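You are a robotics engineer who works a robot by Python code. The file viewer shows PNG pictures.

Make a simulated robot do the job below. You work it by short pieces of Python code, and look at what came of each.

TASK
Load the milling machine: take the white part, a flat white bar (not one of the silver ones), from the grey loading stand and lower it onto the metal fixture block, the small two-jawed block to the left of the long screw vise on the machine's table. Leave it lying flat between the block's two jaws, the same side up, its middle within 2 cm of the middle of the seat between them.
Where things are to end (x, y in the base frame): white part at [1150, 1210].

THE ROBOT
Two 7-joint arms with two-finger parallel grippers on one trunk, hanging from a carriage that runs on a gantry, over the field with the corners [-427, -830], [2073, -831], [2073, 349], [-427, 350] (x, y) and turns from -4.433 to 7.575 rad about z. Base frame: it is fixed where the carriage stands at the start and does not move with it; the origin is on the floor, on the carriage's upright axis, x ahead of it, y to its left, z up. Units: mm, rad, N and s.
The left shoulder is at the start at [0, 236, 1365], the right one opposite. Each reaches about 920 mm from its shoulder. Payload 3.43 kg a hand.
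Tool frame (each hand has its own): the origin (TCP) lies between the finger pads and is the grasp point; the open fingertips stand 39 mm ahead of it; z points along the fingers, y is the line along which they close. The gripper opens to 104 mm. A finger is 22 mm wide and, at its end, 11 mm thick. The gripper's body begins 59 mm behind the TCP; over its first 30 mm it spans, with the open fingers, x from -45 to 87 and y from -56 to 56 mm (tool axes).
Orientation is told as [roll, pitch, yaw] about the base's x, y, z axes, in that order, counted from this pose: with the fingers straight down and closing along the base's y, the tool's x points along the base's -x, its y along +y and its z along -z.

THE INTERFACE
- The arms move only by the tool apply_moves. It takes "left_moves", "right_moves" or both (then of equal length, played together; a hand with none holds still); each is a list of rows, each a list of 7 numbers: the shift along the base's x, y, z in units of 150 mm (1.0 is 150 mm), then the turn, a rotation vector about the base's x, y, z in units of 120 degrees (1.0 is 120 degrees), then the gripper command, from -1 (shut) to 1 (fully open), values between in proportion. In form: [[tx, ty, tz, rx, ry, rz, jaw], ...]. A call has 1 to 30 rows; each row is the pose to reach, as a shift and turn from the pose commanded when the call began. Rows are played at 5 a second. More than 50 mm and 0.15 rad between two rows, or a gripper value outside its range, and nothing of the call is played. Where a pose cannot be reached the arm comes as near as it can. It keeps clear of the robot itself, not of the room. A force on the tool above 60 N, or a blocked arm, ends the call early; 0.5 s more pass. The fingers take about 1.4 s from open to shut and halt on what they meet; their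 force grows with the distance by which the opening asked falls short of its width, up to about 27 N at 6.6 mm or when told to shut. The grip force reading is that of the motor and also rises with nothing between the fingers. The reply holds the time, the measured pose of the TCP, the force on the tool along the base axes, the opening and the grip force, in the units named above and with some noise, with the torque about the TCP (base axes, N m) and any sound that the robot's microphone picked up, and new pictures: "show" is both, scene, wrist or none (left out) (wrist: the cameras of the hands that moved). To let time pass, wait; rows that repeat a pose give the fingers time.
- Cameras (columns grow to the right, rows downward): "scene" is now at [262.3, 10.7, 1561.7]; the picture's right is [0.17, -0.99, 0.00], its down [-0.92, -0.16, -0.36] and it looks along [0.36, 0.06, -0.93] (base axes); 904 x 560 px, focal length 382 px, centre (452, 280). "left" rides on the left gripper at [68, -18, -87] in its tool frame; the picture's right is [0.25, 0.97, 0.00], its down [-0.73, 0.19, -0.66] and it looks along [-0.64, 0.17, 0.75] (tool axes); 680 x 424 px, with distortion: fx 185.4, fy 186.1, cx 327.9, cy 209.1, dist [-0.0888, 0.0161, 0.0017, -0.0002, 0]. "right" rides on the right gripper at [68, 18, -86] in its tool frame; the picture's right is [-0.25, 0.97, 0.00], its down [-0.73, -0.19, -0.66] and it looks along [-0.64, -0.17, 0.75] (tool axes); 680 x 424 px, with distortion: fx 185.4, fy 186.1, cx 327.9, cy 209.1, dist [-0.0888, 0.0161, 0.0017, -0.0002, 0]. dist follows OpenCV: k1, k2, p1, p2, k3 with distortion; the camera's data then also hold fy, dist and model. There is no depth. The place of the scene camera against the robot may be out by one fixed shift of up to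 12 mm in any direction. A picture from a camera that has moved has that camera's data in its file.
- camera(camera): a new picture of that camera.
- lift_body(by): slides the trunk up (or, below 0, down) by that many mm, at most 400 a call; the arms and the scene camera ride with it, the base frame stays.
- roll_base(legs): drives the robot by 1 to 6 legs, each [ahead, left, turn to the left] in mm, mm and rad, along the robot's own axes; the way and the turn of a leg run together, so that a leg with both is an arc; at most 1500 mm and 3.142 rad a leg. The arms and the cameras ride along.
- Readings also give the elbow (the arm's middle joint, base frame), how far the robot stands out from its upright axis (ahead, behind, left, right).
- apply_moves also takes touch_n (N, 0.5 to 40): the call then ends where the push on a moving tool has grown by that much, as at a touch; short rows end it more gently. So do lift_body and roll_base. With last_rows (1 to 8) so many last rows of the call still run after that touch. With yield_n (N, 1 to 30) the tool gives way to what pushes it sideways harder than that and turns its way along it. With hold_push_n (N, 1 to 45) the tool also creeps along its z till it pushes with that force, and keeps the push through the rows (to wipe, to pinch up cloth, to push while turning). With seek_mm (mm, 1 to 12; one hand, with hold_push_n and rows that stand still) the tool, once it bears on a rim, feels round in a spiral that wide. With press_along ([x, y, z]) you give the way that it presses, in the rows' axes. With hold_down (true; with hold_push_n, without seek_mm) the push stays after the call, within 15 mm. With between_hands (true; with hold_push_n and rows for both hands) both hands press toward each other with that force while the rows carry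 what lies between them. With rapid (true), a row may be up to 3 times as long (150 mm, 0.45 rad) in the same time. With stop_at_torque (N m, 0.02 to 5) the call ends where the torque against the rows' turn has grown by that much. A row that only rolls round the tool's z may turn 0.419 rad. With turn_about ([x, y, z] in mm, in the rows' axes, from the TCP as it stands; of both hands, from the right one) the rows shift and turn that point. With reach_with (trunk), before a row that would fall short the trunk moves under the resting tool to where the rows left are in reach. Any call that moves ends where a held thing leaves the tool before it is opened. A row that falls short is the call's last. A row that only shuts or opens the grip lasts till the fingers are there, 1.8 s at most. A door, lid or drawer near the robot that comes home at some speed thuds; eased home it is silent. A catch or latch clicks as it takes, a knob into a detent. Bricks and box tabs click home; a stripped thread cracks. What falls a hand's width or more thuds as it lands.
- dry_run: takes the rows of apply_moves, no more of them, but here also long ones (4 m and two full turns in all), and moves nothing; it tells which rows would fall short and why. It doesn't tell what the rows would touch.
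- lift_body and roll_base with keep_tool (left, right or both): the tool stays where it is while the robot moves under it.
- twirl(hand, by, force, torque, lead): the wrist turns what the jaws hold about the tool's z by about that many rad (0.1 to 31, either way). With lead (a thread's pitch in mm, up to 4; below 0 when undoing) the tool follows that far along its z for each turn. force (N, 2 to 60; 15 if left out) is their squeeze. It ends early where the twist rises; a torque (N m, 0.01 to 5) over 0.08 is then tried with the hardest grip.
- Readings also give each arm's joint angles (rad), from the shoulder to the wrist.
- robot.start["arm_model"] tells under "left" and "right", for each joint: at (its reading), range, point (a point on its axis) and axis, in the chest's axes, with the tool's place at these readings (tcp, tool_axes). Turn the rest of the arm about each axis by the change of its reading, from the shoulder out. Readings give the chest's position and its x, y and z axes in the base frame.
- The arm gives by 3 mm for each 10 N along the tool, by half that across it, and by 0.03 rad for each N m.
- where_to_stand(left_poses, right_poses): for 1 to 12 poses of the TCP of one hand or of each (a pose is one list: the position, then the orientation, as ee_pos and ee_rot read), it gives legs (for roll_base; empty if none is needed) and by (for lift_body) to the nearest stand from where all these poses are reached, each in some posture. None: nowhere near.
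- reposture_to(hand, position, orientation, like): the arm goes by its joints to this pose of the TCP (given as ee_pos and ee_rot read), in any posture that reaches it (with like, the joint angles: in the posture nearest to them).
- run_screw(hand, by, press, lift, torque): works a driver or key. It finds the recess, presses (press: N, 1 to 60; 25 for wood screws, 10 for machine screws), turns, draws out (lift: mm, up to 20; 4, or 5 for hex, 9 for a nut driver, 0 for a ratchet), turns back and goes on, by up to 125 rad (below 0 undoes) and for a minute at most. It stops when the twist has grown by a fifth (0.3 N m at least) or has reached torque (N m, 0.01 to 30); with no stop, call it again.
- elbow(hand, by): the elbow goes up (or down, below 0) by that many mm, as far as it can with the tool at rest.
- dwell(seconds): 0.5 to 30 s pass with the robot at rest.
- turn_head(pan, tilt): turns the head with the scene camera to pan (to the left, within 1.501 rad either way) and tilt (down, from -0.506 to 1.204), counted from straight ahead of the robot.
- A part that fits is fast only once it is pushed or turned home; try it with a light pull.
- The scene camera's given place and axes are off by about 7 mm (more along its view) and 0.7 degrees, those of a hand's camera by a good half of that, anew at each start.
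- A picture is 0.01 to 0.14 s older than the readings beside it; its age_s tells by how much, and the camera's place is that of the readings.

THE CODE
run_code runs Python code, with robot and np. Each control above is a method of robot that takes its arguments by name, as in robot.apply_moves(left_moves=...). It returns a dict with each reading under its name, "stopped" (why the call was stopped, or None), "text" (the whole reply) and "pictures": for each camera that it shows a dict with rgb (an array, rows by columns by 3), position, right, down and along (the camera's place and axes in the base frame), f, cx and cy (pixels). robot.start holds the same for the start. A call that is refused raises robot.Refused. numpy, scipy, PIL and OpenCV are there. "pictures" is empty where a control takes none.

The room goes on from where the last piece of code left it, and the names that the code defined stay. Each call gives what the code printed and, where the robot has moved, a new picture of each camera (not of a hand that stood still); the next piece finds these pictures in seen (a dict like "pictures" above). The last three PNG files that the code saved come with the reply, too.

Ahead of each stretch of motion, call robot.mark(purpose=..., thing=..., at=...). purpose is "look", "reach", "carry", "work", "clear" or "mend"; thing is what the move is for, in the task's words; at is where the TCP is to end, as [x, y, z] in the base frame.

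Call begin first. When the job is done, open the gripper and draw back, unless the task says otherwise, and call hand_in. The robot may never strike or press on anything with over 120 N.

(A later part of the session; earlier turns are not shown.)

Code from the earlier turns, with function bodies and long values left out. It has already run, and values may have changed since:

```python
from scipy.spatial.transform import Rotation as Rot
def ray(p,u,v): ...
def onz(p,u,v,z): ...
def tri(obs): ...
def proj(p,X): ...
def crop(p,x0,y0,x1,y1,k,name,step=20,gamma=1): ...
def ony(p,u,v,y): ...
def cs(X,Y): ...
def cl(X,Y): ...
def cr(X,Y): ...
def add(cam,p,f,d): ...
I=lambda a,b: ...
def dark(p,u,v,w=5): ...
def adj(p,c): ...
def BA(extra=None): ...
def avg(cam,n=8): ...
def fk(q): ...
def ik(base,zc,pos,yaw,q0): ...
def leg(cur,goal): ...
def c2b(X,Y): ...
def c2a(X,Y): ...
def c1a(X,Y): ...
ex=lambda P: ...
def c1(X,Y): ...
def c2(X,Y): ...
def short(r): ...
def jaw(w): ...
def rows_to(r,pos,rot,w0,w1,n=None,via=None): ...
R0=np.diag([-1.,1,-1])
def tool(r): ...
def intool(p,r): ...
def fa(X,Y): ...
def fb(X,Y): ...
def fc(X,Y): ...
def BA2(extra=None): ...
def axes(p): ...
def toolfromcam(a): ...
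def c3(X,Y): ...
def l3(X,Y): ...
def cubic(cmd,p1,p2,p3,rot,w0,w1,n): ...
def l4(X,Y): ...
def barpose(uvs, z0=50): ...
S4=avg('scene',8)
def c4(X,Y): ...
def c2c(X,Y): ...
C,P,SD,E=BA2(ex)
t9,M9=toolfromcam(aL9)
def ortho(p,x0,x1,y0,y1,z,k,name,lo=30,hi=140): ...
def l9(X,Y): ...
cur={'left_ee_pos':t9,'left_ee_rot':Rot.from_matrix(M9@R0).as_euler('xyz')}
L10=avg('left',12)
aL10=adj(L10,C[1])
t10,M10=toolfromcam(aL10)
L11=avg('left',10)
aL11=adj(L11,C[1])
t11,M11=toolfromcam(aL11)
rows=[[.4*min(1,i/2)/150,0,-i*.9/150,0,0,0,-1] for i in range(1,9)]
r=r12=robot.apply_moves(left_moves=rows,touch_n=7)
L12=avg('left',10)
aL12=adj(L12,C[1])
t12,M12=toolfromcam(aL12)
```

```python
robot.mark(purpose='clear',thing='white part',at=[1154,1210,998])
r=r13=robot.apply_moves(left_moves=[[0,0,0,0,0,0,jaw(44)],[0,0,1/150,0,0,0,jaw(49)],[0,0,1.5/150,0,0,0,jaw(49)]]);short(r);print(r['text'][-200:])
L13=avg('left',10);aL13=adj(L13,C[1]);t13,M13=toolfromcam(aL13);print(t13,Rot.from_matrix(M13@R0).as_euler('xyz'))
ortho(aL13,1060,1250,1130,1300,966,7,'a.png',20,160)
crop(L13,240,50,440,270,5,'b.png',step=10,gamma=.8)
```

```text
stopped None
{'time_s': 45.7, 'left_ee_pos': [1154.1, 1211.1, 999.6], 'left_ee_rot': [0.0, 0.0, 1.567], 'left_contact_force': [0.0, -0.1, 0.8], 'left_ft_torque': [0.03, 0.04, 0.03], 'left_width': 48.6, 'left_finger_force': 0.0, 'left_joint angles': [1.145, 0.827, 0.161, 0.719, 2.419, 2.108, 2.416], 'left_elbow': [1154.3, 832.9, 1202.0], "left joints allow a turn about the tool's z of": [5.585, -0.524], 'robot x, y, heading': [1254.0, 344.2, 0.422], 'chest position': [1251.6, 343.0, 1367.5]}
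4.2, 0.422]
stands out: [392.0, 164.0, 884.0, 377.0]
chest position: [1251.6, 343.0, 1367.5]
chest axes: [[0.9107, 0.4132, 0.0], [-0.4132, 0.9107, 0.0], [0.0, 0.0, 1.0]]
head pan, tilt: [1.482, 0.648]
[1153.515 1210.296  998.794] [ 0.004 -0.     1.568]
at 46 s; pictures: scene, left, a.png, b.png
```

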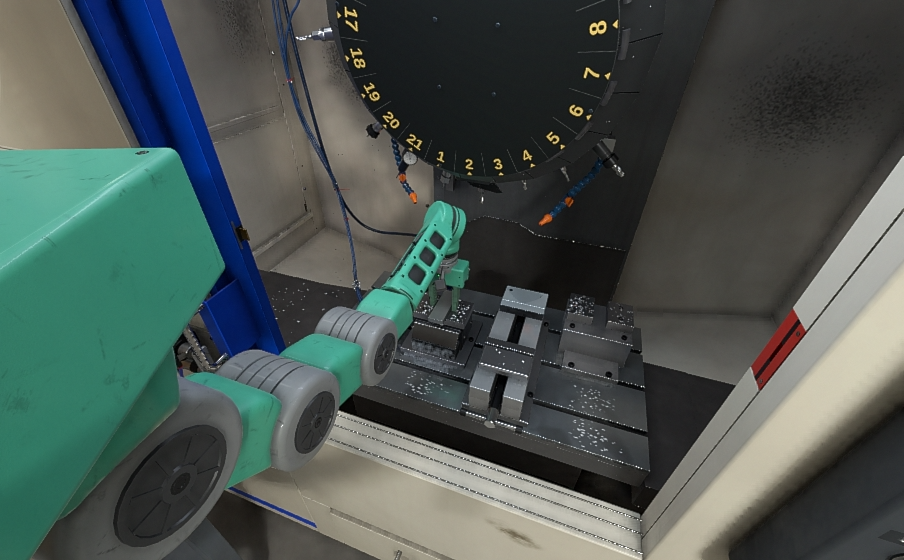

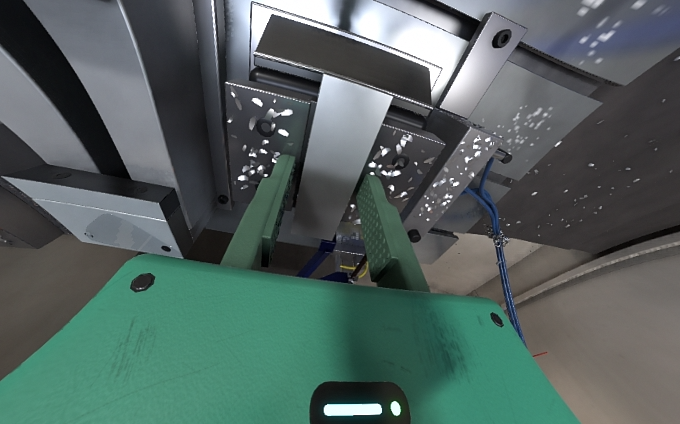

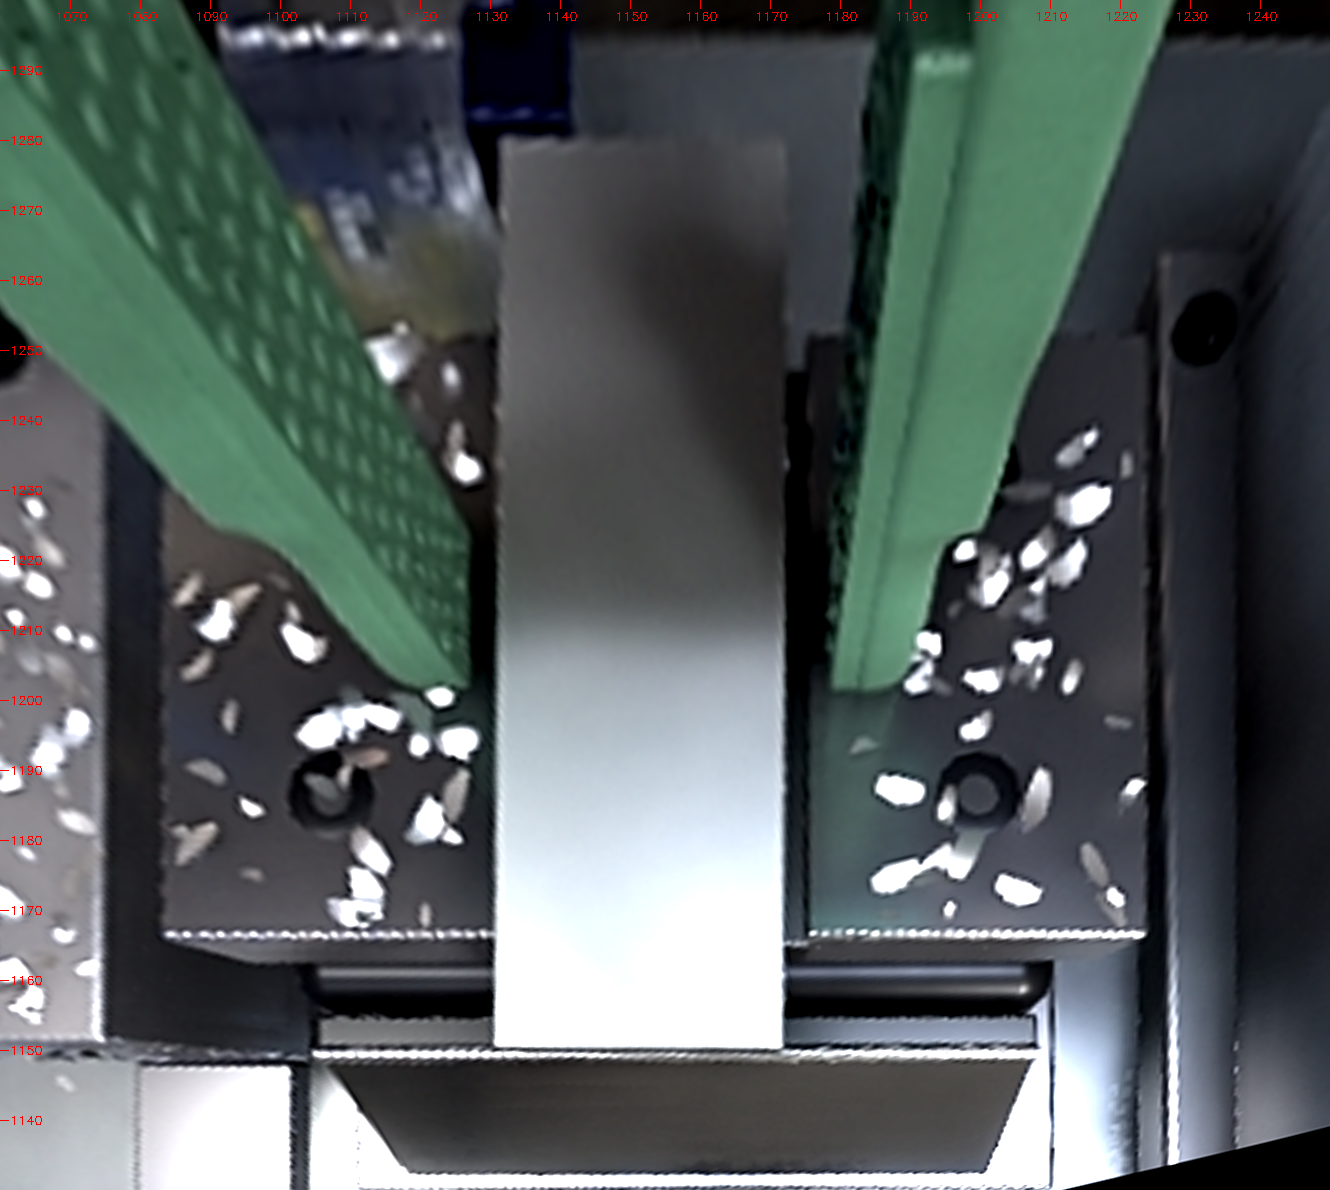

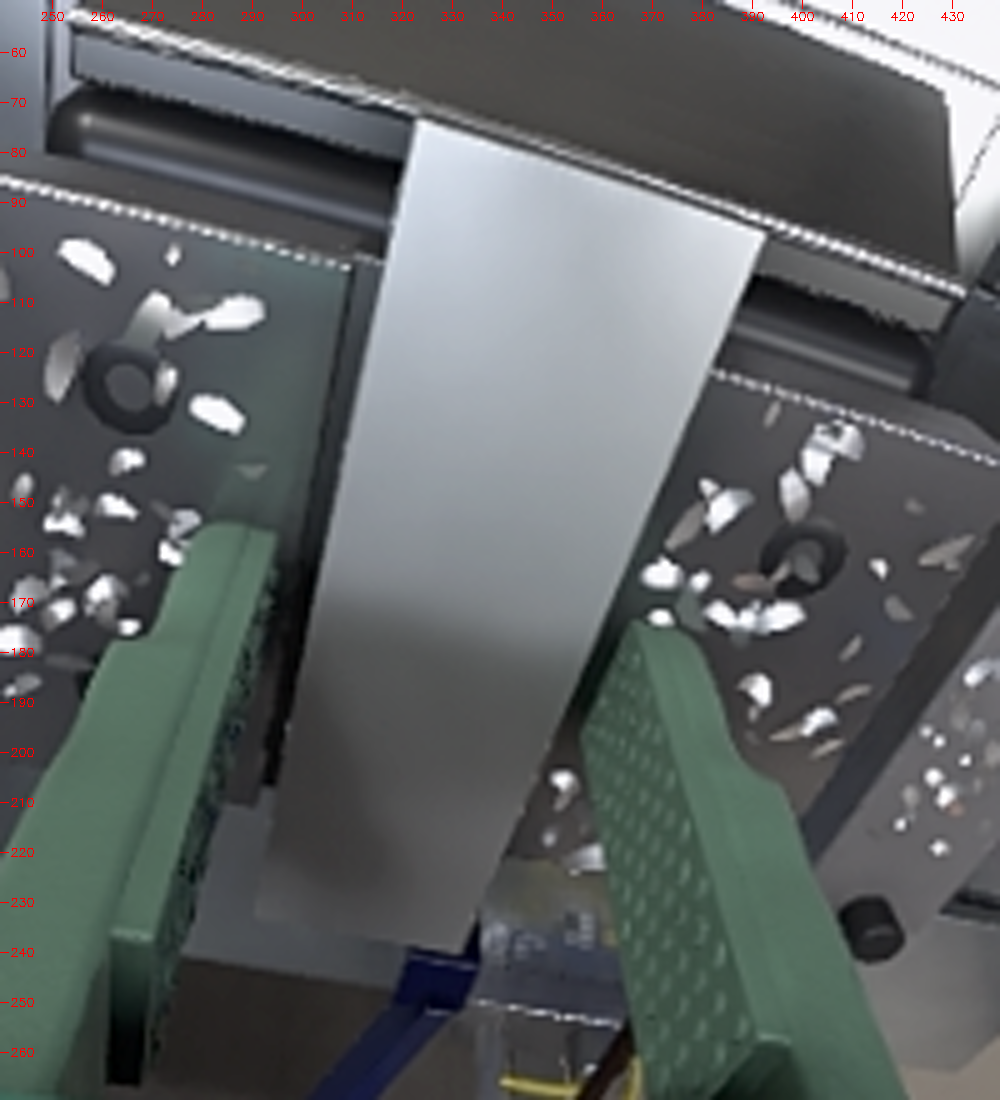

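```python
bp,e=barpose([l4(*xy) for xy in [(415,119),(767,232),(463,953),(254,917)]],24);print(bp,e)
print('bar top middle',t13+M13@bp[:3],'normal',M13@Rot.from_rotvec(bp[3:]).apply([0,0,-1]))
assert np.abs(bp[3:5]).max()<.02
robot.mark(purpose='clear',thing='white part',at=[1150,780,1030])
p0=t13.copy();rows=[[0,0,5/150,0,0,0,jaw(49)],[0,-2/150,14/150,0,0,0,jaw(49)],[0,-10/150,23/150,0,0,0,jaw(56)]]
for y,z,w in [(28,29,68),(58,32,80),(98,33,92),(143,33,104),(190,33,104),(237,33,104),(284,33,104),(328,33,104),(367,33,104),(398,33,104),(420,33,104),(430,33,104)]:
    rows.append([0,-y/150,z/150,0,0,0,jaw(w)])
d=robot.dry_run(left_moves=rows);print(d['text']);assert 'every row' in d['text']
r=robot.apply_moves(left_moves=rows);short(r)
S5=avg('scene',8);A5=adj(S5,C[0]+E[id(S4)])
crop(S5,387,269,497,369,11,'a.png',step=10,gamma=.75)
ortho(A5,1060,1250,1120,1300,975,6,'b.png',20,160)
```

```text
[ 0.416  0.575 23.987  0.     0.004 -0.002] [-0.006 -0.031  0.     0.012 -0.14   0.009  0.146  0.023  0.007]
bar top middle [1152.855 1209.891  974.809] normal [0.003 0.004 1.   ]
every row is in reach
stopped None
{'time_s': 49.1, 'left_ee_pos': [1153.7, 780.1, 1033.4], 'left_ee_rot': [0.002, -0.002, 1.567], 'left_contact_force': [-0.9, 0.3, -0.8], 'left_ft_torque': [0.0, 0.0, 0.0], 'left_width': 104.1, 'left_finger_force': 0.1, 'left_joint angles': [1.145, -0.953, 0.73, 2.267, 1.908, 2.794, 1.904], 'left_elbow': [1153.3, 427.7, 1106.3], "left joints allow a turn about the tool's z of": [5.061, -1.047], 'robot x, y, heading': [1254.0, 344.2, 0.422], 'chest position': [1251.6, 342.9, 1367.5]}
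at 49 s; pictures: scene, left, a.png, b.png
```

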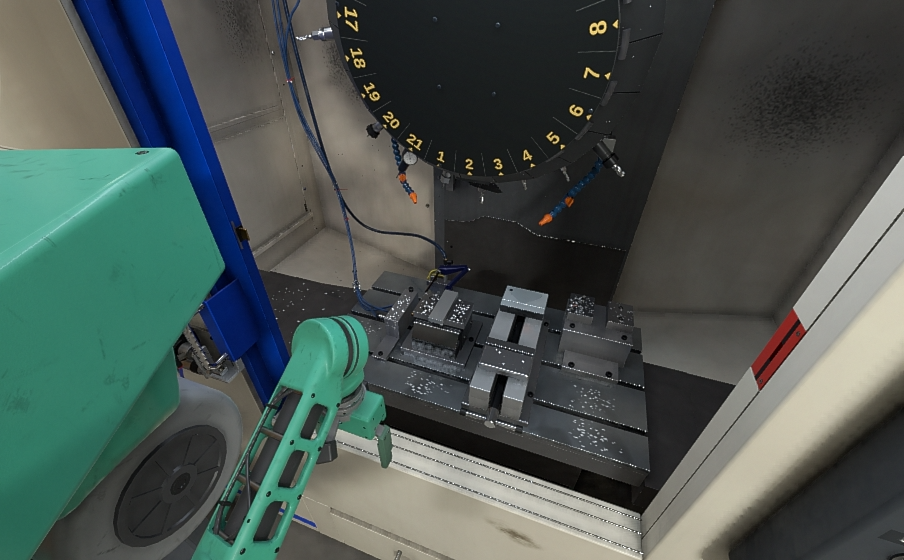

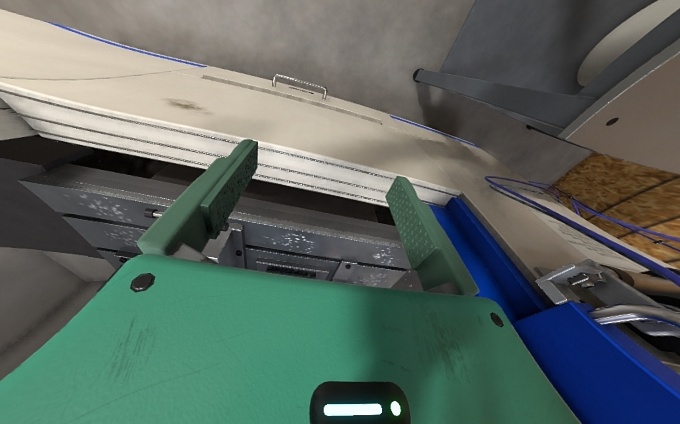

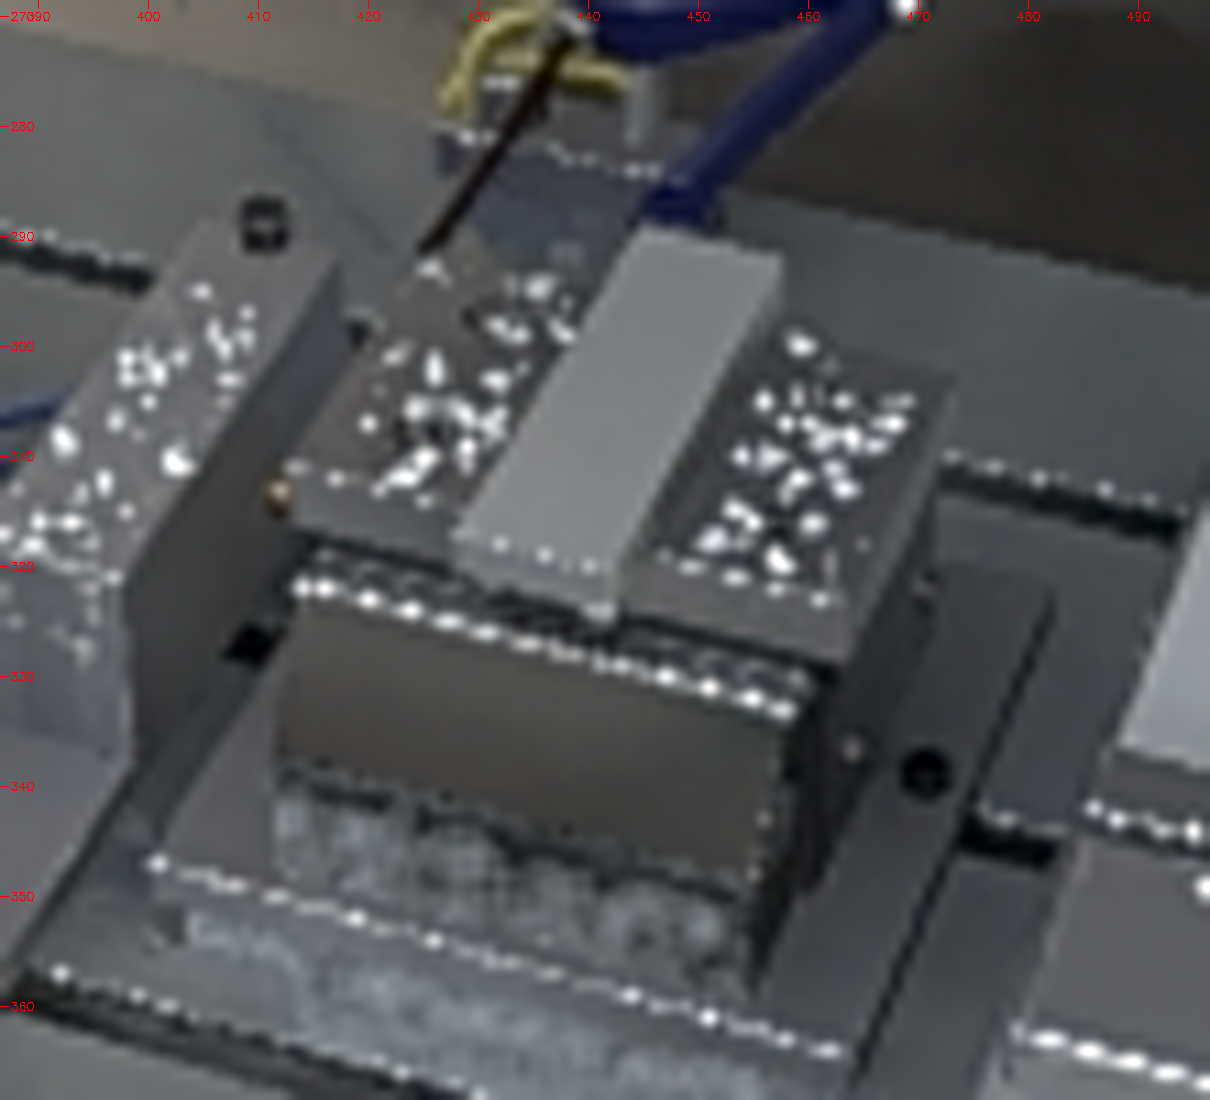

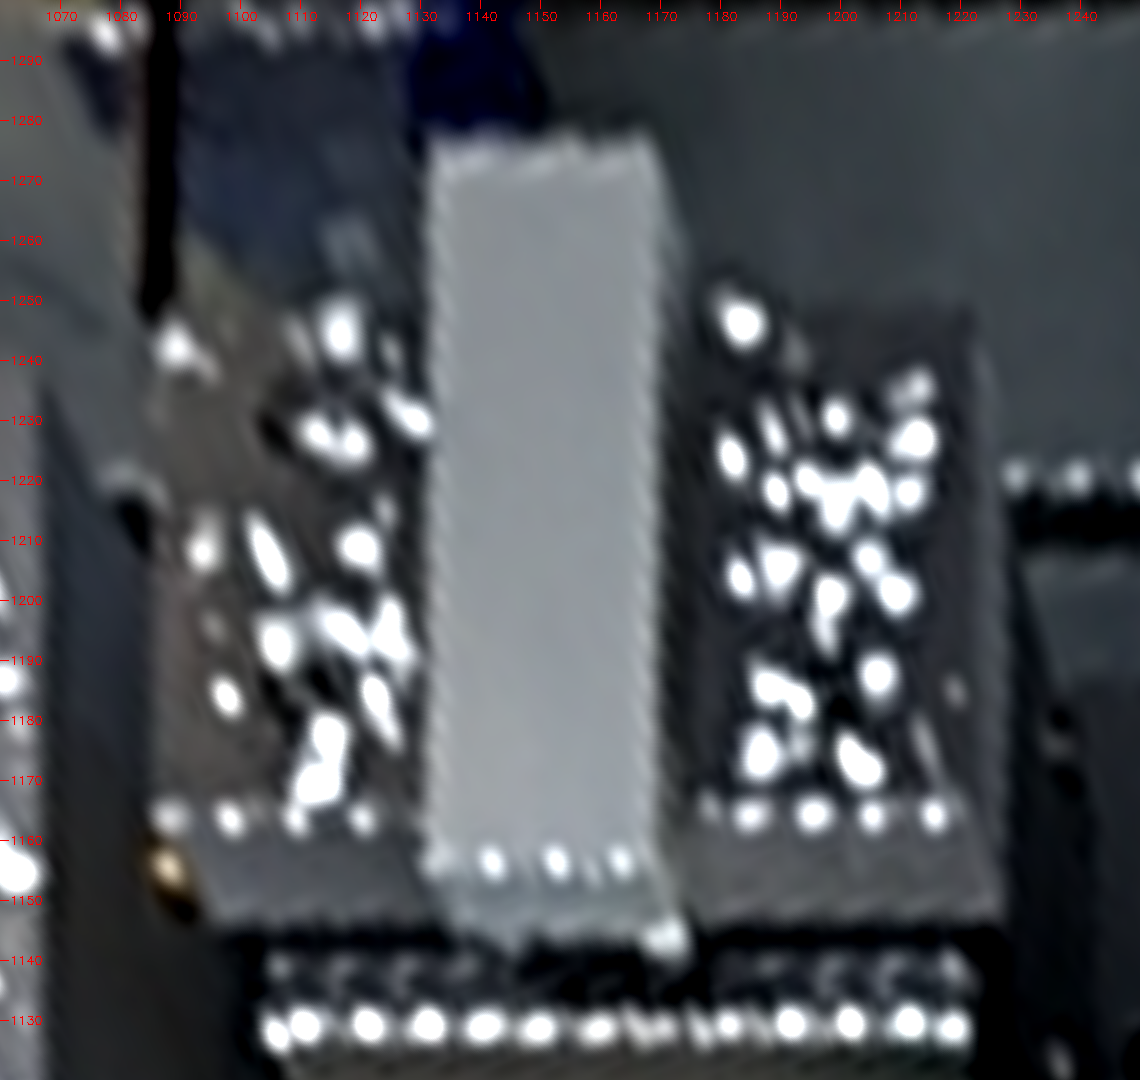

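Request:
hand_in()

```text
Handed in.
```

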